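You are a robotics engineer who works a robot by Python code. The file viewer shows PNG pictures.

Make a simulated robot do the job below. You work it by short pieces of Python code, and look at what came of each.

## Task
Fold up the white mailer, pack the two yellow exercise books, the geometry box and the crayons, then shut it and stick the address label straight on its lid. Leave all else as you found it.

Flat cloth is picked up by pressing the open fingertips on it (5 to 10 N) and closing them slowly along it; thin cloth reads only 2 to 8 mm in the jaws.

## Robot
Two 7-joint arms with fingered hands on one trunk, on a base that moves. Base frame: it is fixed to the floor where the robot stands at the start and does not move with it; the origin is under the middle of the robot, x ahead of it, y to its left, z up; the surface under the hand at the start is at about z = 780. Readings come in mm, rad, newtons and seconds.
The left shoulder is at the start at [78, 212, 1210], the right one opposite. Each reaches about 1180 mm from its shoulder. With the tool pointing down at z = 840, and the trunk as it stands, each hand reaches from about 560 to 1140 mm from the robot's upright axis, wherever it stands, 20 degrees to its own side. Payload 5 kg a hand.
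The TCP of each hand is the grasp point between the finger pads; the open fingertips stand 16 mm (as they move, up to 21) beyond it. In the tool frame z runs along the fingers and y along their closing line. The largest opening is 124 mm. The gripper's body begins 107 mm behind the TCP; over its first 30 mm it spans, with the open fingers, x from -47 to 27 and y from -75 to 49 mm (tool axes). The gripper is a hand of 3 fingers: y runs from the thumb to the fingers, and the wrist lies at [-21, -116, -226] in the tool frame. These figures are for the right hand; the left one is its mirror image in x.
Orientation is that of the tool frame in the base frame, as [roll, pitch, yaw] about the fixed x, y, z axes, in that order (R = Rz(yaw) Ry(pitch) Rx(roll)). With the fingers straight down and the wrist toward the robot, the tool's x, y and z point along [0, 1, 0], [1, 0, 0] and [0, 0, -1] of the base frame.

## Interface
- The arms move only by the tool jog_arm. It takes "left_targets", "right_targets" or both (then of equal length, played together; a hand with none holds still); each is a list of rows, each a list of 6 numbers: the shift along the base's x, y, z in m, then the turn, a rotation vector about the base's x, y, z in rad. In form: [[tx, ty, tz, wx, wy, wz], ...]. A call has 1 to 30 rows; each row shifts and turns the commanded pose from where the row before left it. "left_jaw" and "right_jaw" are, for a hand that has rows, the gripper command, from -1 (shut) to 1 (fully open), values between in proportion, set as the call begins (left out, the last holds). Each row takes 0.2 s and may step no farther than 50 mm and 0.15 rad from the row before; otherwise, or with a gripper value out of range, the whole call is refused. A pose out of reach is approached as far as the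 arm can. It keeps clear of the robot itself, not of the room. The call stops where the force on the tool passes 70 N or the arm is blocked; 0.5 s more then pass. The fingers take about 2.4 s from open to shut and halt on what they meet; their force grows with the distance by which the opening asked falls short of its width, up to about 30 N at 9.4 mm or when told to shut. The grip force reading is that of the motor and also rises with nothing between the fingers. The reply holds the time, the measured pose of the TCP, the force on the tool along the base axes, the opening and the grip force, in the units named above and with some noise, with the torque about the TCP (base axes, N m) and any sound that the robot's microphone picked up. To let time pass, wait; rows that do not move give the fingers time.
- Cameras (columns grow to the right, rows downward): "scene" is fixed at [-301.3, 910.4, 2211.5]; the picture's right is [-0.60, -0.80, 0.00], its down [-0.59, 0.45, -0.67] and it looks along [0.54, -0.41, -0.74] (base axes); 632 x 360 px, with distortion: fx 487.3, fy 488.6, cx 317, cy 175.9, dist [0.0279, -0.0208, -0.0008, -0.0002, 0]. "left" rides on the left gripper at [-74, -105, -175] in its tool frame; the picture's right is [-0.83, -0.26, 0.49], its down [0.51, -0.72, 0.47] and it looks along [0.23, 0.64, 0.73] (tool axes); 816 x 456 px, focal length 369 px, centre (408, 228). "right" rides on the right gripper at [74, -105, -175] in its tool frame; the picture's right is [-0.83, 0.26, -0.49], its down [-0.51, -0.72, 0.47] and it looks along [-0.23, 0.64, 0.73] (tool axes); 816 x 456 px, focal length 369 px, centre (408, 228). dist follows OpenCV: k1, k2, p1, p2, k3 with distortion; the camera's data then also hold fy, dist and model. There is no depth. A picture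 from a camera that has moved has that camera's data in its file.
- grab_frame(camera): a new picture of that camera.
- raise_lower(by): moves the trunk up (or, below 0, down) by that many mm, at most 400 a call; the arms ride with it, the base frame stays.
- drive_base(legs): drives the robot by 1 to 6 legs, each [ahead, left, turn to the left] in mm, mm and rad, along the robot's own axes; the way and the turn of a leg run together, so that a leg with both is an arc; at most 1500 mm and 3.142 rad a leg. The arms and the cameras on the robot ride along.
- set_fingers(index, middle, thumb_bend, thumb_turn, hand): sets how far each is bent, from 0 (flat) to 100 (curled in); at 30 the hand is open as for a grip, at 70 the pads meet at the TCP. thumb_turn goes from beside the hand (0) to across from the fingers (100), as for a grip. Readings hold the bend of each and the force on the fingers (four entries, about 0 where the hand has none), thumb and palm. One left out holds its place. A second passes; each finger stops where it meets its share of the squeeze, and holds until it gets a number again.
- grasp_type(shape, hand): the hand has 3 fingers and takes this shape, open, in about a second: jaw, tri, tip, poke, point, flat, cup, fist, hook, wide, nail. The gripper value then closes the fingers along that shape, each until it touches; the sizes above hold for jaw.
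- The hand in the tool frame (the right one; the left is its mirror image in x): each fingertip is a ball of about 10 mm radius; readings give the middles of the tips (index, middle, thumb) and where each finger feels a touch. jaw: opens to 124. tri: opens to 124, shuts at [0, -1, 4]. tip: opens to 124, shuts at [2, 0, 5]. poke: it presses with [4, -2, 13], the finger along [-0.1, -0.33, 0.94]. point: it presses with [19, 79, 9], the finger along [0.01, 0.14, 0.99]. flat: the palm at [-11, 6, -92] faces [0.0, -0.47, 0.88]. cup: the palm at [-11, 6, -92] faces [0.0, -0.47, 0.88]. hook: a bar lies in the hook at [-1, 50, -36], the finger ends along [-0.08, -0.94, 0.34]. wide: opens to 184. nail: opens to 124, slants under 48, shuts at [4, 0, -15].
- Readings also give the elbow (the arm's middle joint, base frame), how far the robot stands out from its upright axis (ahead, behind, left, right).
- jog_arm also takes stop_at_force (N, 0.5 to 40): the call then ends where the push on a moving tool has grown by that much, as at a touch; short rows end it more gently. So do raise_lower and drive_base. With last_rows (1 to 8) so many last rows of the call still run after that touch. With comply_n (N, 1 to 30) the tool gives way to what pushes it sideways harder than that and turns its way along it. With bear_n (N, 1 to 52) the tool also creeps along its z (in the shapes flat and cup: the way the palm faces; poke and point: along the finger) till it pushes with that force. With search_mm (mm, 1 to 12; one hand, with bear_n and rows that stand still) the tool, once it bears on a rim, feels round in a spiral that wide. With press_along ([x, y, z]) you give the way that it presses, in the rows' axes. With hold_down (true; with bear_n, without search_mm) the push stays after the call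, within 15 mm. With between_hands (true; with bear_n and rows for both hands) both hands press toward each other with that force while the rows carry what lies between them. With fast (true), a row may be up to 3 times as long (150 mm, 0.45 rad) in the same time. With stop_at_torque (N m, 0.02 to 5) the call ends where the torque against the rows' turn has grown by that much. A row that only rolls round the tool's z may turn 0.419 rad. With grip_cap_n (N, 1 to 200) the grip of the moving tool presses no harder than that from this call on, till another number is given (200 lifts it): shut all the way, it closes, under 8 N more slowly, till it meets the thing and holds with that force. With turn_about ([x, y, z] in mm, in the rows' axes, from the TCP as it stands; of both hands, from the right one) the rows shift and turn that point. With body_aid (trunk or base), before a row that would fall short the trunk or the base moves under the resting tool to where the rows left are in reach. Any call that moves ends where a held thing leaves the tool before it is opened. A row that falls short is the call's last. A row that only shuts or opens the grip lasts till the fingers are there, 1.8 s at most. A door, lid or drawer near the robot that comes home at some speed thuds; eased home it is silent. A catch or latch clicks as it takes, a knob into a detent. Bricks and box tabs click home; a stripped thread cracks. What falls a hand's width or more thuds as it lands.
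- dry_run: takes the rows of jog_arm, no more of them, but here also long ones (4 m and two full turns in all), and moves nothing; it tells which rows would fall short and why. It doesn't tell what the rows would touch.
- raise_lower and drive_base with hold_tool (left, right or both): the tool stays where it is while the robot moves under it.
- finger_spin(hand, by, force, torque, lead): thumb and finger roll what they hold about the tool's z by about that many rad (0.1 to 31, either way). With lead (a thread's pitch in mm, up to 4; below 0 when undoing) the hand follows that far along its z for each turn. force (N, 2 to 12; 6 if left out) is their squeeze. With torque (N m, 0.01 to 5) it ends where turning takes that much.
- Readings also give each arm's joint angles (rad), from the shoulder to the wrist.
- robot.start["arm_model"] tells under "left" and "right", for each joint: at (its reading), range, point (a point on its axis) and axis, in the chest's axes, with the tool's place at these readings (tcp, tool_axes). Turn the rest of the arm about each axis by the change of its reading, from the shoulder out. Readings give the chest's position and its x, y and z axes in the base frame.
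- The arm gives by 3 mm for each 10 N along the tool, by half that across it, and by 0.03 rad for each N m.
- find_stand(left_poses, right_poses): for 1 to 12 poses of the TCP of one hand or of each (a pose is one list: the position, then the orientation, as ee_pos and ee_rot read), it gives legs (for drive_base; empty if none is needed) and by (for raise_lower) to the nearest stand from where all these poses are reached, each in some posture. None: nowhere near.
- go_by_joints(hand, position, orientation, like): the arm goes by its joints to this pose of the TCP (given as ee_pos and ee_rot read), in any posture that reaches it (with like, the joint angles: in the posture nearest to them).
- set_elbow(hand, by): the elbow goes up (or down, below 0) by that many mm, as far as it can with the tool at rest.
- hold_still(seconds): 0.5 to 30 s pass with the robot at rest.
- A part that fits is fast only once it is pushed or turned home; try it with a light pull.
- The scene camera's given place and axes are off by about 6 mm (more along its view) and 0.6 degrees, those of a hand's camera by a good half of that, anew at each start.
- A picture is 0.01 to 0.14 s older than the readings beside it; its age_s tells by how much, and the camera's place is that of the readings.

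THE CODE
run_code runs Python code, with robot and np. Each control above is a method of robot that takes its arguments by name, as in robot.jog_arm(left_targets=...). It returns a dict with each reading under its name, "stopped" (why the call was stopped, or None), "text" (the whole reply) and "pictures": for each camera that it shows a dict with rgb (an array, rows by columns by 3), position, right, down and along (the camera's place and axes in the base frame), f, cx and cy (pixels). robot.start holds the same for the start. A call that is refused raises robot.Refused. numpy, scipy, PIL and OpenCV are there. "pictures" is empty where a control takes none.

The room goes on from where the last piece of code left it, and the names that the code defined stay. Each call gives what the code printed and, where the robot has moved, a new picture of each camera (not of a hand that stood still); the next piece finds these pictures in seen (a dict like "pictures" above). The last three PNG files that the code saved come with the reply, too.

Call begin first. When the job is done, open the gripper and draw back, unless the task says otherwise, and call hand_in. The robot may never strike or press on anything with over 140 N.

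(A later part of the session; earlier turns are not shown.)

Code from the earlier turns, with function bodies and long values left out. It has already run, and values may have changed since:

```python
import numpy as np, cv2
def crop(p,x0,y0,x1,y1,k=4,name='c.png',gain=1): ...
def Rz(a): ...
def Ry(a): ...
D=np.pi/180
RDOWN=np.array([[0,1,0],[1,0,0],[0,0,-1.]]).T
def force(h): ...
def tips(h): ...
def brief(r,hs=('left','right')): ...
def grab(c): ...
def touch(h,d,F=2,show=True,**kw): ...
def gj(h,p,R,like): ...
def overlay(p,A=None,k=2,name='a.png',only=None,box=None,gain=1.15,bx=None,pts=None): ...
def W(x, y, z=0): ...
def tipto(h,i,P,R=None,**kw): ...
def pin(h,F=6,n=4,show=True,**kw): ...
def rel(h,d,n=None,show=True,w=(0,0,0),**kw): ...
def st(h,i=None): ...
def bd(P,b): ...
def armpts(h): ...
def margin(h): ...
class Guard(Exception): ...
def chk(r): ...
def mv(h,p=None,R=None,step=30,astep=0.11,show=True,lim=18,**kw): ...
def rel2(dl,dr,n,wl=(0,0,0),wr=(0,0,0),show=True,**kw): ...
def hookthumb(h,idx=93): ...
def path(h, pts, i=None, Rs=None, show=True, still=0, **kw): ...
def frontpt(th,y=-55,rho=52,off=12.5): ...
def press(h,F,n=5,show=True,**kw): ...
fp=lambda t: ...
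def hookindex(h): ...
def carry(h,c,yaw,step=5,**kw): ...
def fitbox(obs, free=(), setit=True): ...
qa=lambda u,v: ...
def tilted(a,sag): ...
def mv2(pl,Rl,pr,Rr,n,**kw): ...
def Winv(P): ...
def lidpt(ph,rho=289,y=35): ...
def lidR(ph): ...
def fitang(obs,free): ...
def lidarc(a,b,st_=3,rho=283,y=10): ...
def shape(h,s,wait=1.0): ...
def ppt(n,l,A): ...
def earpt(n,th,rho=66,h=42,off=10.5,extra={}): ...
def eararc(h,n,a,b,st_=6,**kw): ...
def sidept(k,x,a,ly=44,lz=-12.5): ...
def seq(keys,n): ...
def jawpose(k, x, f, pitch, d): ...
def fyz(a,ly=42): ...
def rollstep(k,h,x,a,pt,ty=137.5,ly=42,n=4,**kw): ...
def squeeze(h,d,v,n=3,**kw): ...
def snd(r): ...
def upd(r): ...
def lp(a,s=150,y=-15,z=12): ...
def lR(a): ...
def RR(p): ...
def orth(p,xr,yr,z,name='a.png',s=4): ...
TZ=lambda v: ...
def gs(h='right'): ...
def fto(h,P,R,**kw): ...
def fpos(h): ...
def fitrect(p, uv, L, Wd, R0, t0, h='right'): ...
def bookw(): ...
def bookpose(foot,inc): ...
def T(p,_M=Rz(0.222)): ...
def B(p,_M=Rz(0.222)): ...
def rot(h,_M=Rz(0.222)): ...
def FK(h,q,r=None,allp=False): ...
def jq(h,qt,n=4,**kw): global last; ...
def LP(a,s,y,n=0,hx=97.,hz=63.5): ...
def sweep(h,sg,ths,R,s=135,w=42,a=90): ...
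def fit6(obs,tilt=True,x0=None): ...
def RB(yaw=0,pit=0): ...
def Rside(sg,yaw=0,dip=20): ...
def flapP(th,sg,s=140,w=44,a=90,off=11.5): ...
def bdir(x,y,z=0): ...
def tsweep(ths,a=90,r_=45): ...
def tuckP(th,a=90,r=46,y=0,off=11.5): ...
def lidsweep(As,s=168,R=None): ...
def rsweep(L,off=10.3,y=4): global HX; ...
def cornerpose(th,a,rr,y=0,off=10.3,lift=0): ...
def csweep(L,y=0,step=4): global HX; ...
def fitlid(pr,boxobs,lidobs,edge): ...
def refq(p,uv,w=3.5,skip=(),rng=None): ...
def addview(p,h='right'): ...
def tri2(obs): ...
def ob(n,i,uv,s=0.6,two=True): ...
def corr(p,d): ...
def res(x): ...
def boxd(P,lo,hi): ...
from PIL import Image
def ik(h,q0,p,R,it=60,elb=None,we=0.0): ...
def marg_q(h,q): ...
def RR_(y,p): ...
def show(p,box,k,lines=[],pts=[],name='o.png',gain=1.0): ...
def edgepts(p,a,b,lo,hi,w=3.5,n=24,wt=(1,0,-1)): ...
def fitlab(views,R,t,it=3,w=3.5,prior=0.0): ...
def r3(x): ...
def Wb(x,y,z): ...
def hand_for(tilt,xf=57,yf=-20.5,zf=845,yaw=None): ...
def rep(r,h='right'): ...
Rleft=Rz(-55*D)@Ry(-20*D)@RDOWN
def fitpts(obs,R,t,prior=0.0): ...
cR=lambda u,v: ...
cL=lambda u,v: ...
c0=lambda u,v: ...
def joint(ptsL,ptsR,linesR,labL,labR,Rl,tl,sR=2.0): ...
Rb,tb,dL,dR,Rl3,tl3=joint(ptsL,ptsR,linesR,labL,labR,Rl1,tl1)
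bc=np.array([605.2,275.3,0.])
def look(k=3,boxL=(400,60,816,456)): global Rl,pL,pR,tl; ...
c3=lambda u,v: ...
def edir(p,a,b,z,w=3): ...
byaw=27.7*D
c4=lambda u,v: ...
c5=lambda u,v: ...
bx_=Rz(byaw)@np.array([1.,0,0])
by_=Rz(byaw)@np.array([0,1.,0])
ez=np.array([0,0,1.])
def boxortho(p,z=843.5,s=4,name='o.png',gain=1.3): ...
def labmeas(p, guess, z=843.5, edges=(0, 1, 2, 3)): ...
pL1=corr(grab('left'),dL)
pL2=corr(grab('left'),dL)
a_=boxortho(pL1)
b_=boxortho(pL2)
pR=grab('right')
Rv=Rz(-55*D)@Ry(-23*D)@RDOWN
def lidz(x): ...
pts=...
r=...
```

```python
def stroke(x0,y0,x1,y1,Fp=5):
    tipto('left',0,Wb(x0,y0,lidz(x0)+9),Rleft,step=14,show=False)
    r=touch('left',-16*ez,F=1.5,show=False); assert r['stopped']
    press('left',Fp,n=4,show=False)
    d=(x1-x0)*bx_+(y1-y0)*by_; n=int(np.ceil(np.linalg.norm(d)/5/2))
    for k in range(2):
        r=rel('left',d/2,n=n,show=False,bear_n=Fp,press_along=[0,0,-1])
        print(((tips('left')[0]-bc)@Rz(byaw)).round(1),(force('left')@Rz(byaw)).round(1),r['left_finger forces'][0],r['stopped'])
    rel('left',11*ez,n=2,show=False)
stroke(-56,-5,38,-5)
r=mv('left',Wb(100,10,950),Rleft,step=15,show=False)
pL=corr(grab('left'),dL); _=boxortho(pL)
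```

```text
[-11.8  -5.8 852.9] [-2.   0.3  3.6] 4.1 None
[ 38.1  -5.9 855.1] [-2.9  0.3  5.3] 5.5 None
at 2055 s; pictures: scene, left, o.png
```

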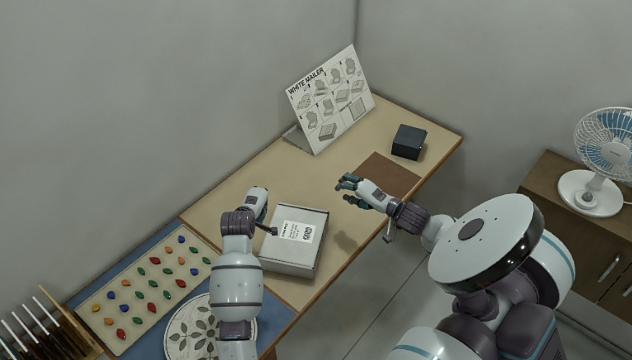

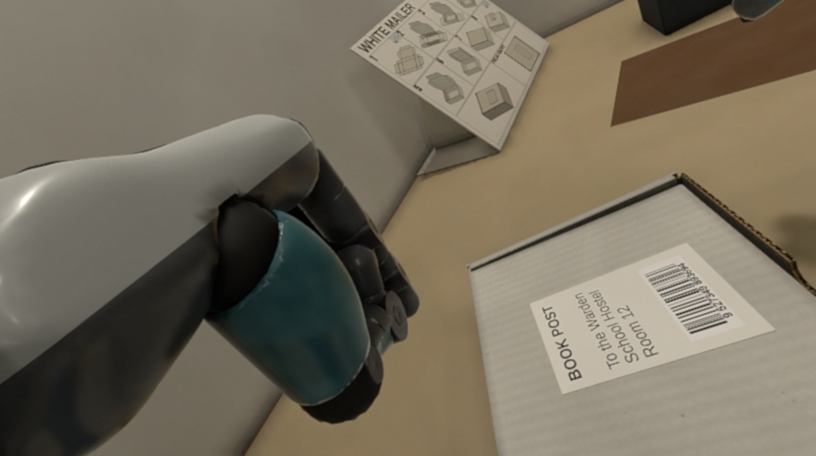

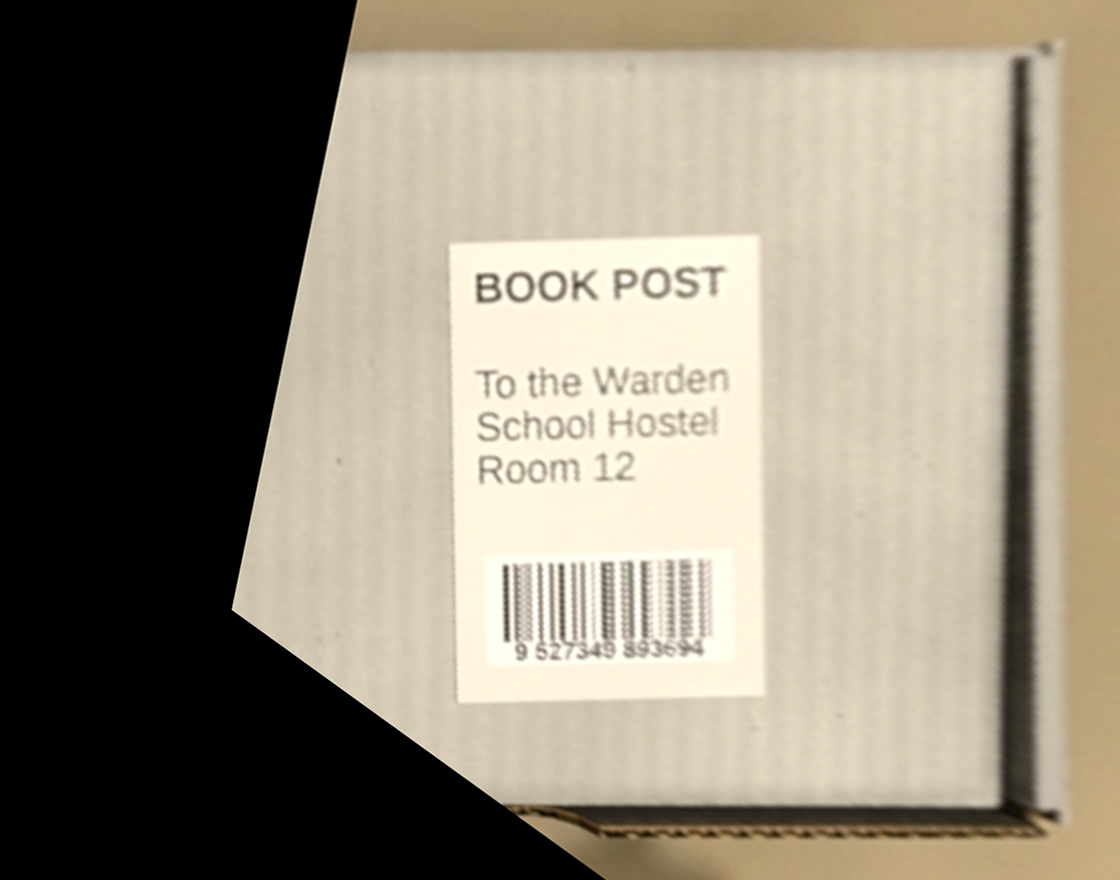

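```python
r=tipto('left',0,Wb(-20,19,885),Rleft,step=20,show=False)
stroke(-56,19,38,19,4)
stroke(-56,-30,38,-30,4)
r=mv('left',Wb(60,60,930),Rleft,step=20,show=False)
r=mv('left',Wb(70,170,1000),Rz(-45*D)@Ry(-12*D)@RDOWN,step=20,show=False); rep(r,'left')
pL=corr(grab('left'),dL); _=boxortho(pL); print(labmeas(pL,(-8,-10.5,1.3)))
```

```text
[-13.5  19.1 853. ] [-2.1  0.3  5.4] 4.8 None
[ 33.3  17.6 854.9] [-2.3  0.7  3.8] 4.5 None
[ -9.4 -28.  852.8] [-0.6 -0.3  3.5] 4.1 None
[ 36.5 -27.5 851.3] [-2.2  0.4  3.9] 4.4 None
None [ 585.  462. 1000.] [1.504, 0.853, -0.684, 2.039, 1.223, -1.232, 0.152] elb [231. 889. 989.] m 207 table [-0.   0.4  0.3] [0.0, 0.1, 0.1, 0.0, 0.1, 0.0]
(array([ -8.25, -10.36,   1.21]), np.float64(0.22))
at 2084 s; pictures: scene, left, o.png
```

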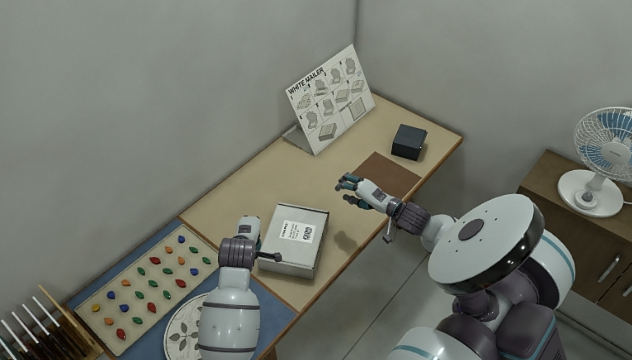

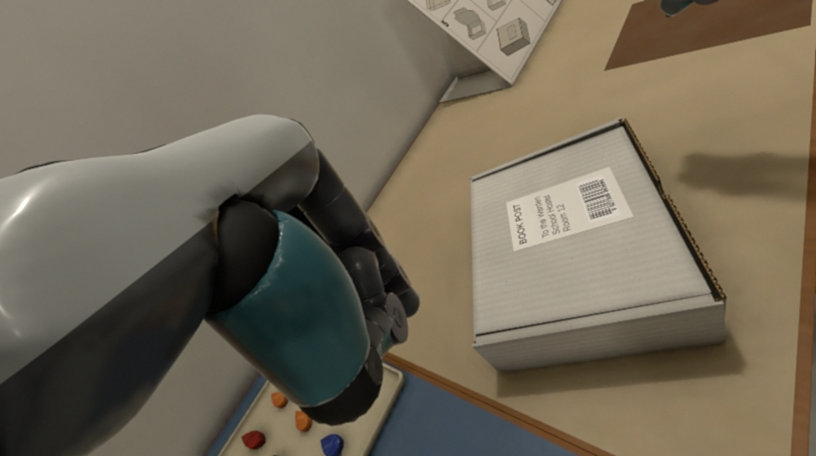

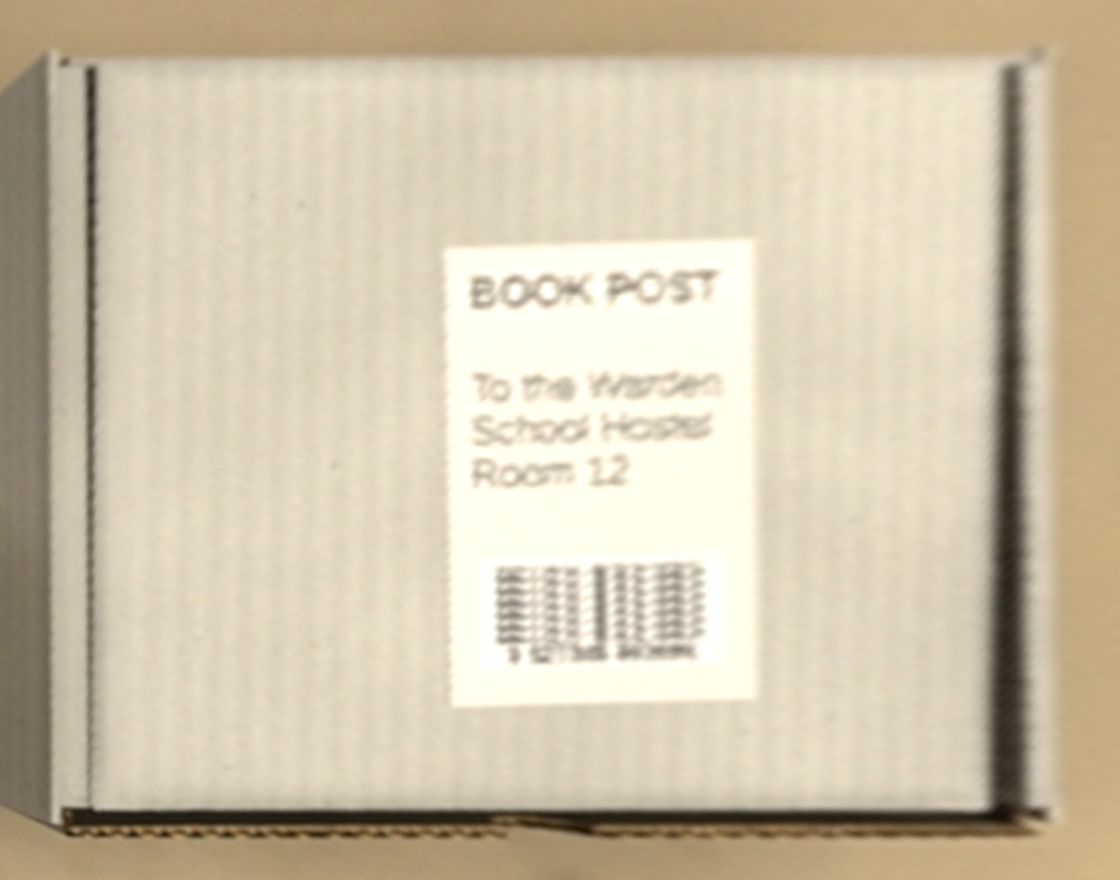

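```python
r=mv('left',(520,520,1050),Rz(-35*D)@Ry(-20*D)@RDOWN,step=20,show=False); rep(r,'left')
r=upd(robot.grasp_type(shape='jaw',hand='left'))
r=mv('right',(520,0,1030),RR_(0,-50),step=15,show=False); rep(r)
r=upd(robot.jog_arm(left_targets=[[0]*6]*8,right_targets=[[0]*6]*8,left_jaw=1.0,right_jaw=1.0,grip_cap_n=200))
r=upd(robot.hold_still(seconds=5)); brief(r,('left','right'))
s0=robot.start['pictures']['scene']['rgb']; s1=grab('scene')['rgb']
Image.fromarray(np.vstack([s0,s1])).resize((1264,1440),Image.LANCZOS).save('cmp.png')
pR=grab('right'); pL=grab('left')
```

```text
None [ 521.  518. 1052.] [1.363, 1.079, -0.506, 2.283, 1.166, -1.122, 0.391] elb [ 144.  956. 1017.] m 289 table [-0.1  0.1 -0.1] [0.0, 0.0, 0.0, 0.1, 0.0, 0.0]
None [ 5.190e+02 -1.000e+00  1.031e+03] [0.538, 0.782, 0.154, 2.496, 0.211, -0.953, 0.656] elb [ -28. -223.  827.] m 67 cabinet [0.1 0.3 0.2] [0.0, 0.0, 0.1, 0.1, 0.0, 0.0]
t=2098.3 stopped=None
 left: p=[ 522.1  518.1 1050.5] rv=[ -6.1 -19.3 -34.8] F=[-0.3  0.6  0. ] w=115.0 gf=0.0 ff=[0.0, 0.1, 0.0, 0.0, 0.1, 0.0] elb=[ 141.  955. 1020.]
 right: p=[ 5.1930e+02 -3.0000e-01  1.0305e+03] rv=[  0.  -50.2   0.1] F=[-0.1  0.8 -0.2] w=122.4 gf=0.1 ff=[0.0, 0.0, 0.0, 0.0, 0.0, 0.0] elb=[ -25. -221.  829.]
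at 2102 s; pictures: scene, right, left, cmp.png
```

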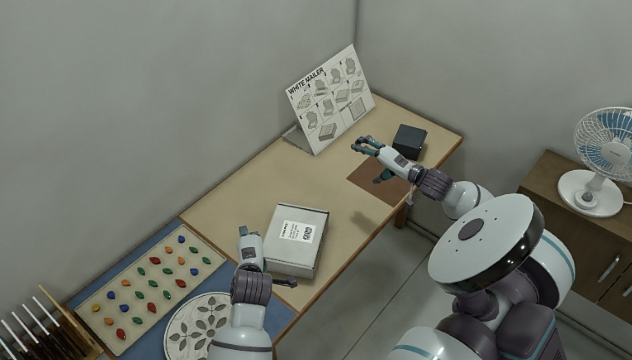

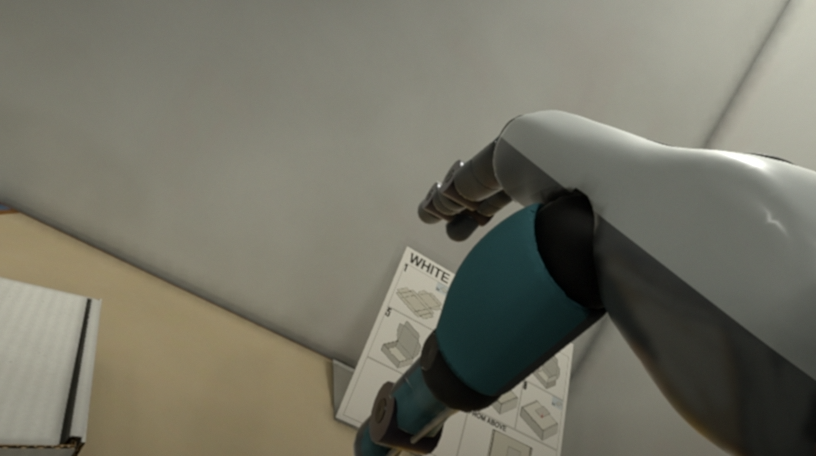

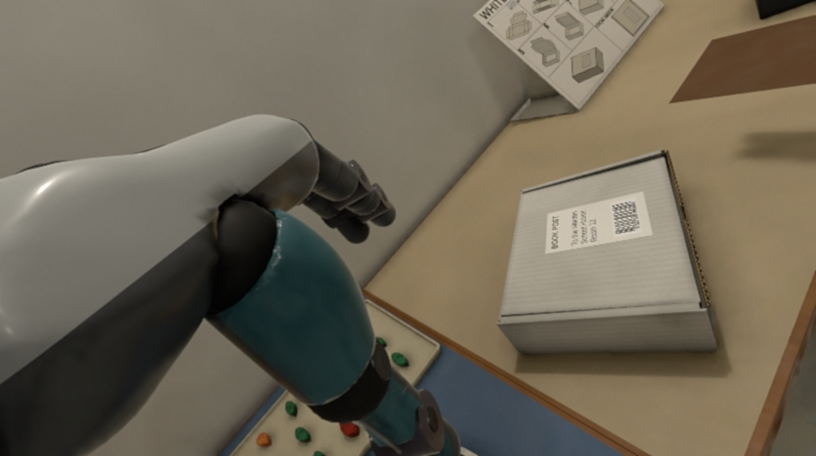

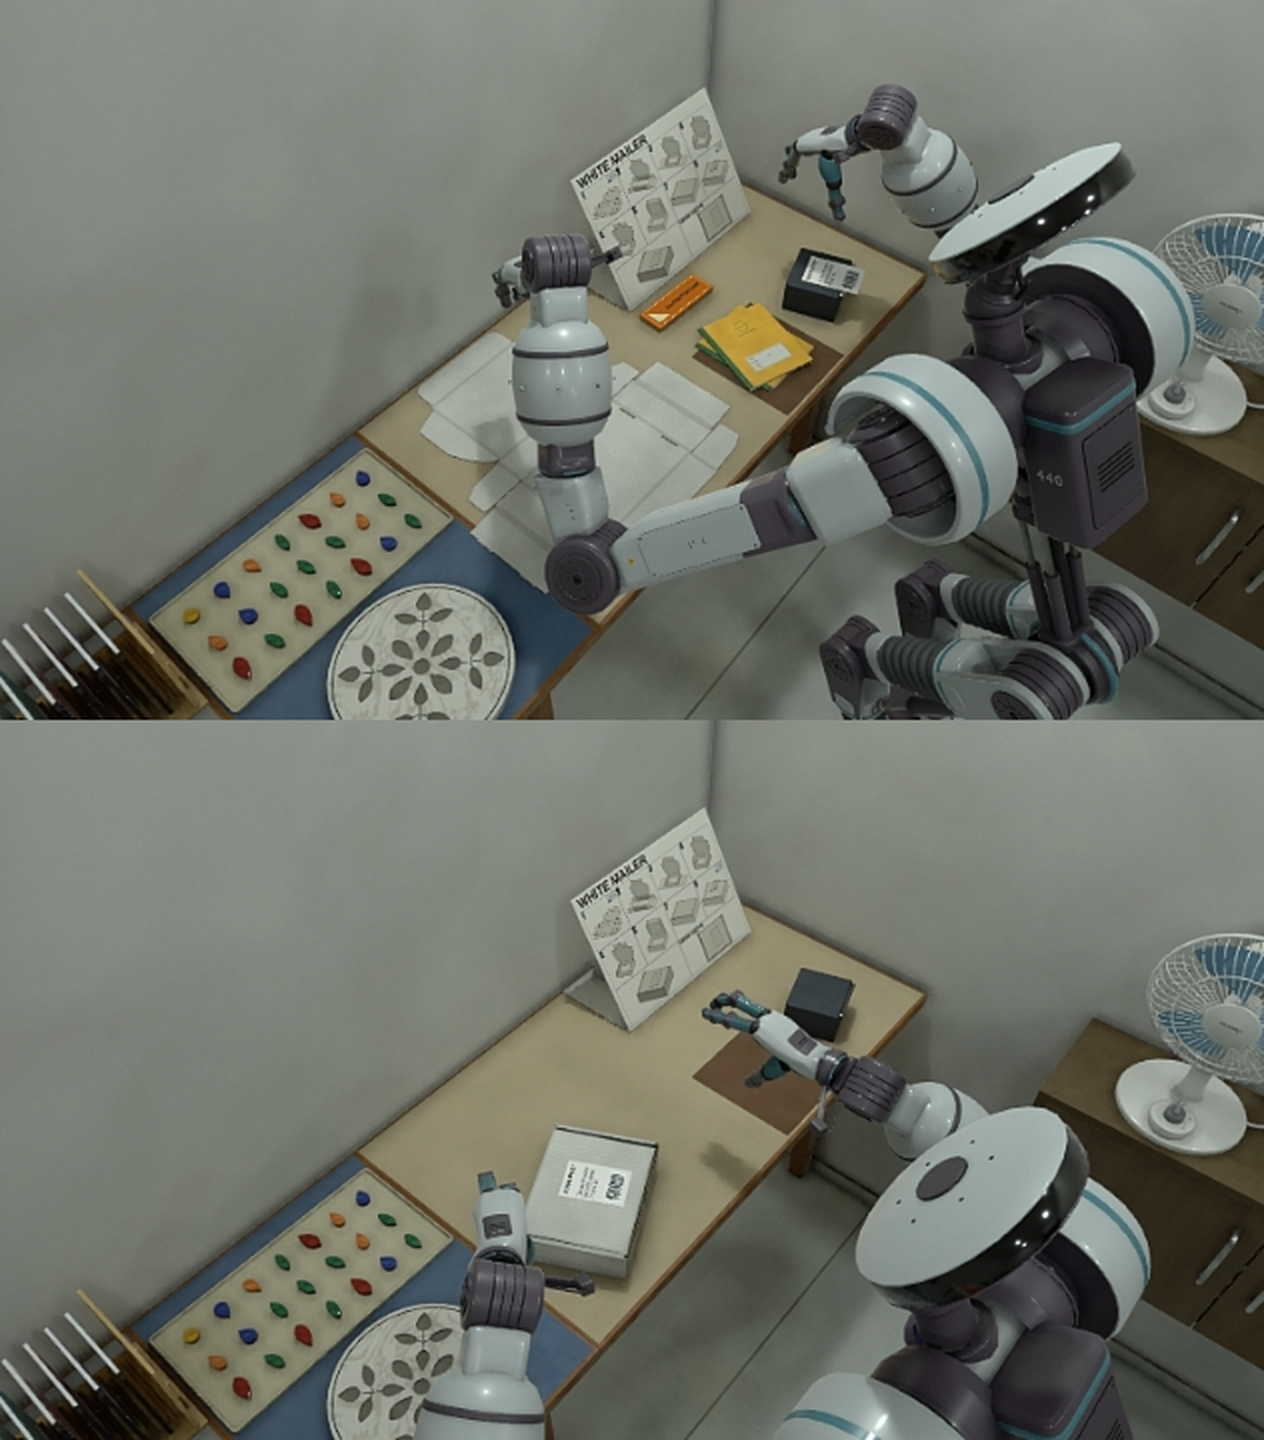

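```python
a=robot.start['pictures']
Image.fromarray(np.vstack([a['right']['rgb'],a['left']['rgb']])).save('st.png')
Image.fromarray(a['scene']['rgb'][120:220,300:430]).resize((1040,800),Image.BICUBIC).save('st2.png')
print(r['text'][-400:])
```

```text
ight_joint angles: [0.538, 0.78, 0.152, 2.496, 0.209, -0.955, 0.656]
right_elbow: [23.9, -220.7, 829.3]
trunk travel left (down, up): [-357.0, 207.0]
robot x, y, heading: [-204.7, 295.4, 0.22]
stands out: [744.0, 283.0, 720.0, 648.0]
chest position: [-140.3, 305.1, 1174.4]
chest axes: [[0.8257, 0.1858, -0.5326], [-0.2196, 0.9756, 0.0], [0.5196, 0.1169, 0.8464]]
stops so far: 3, the hardest at 78 N
at 2102 s; pictures: st.png, st2.png
```

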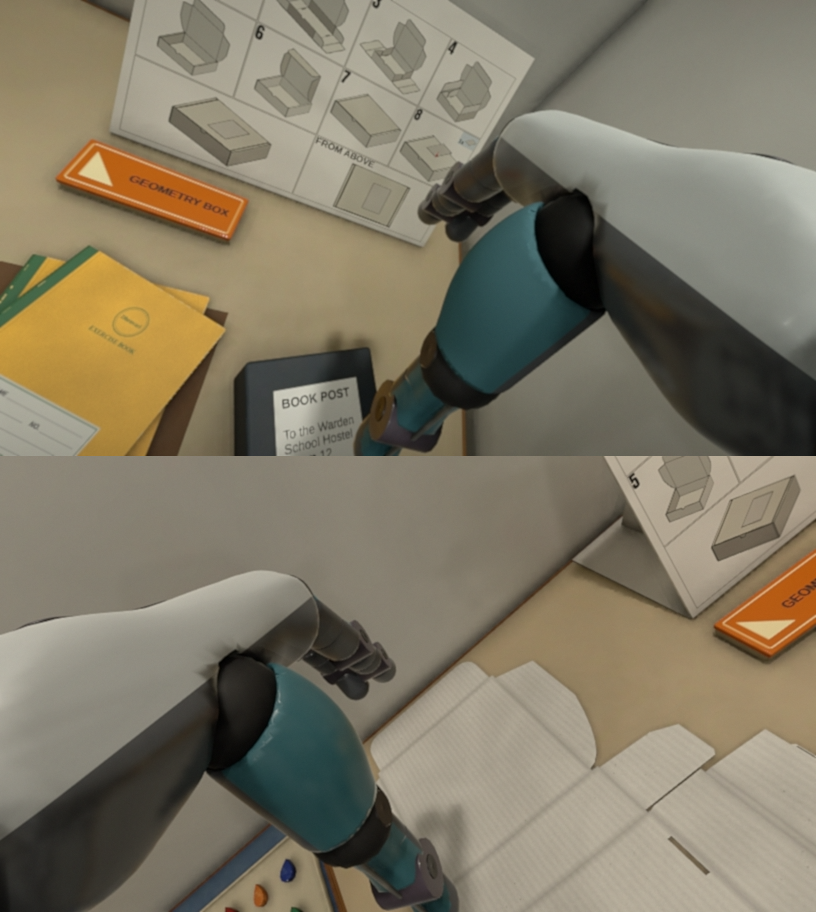

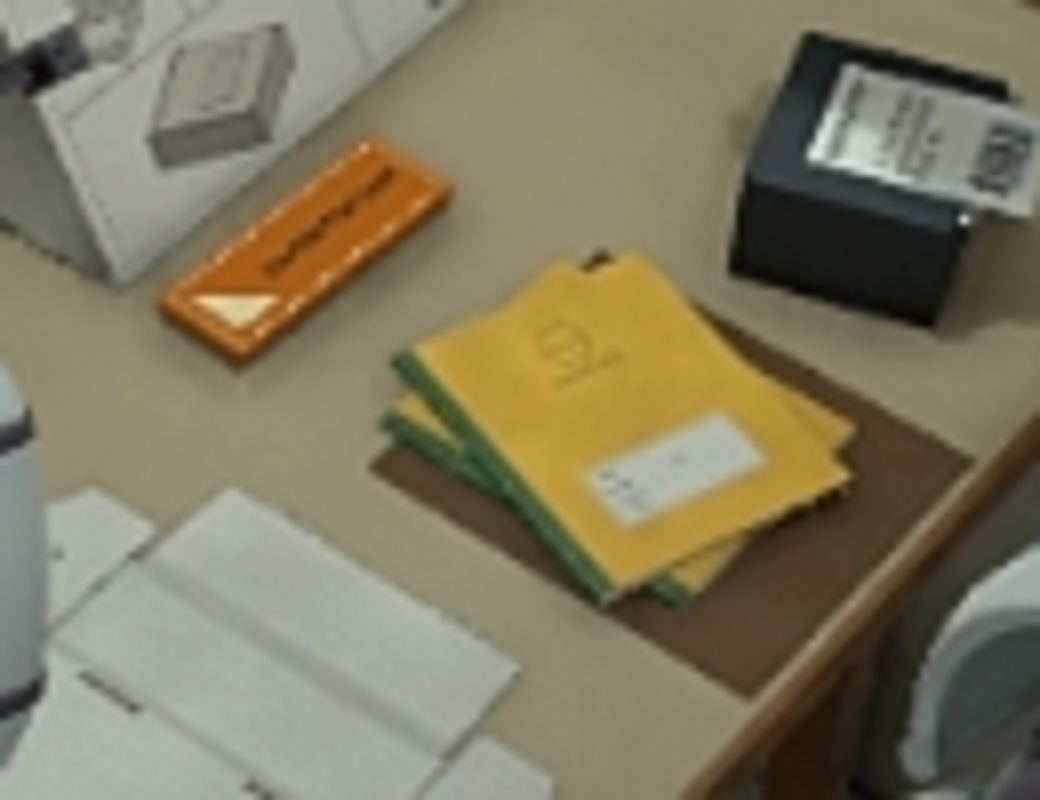

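Request:
hand_in()

```text
Handed in.
```

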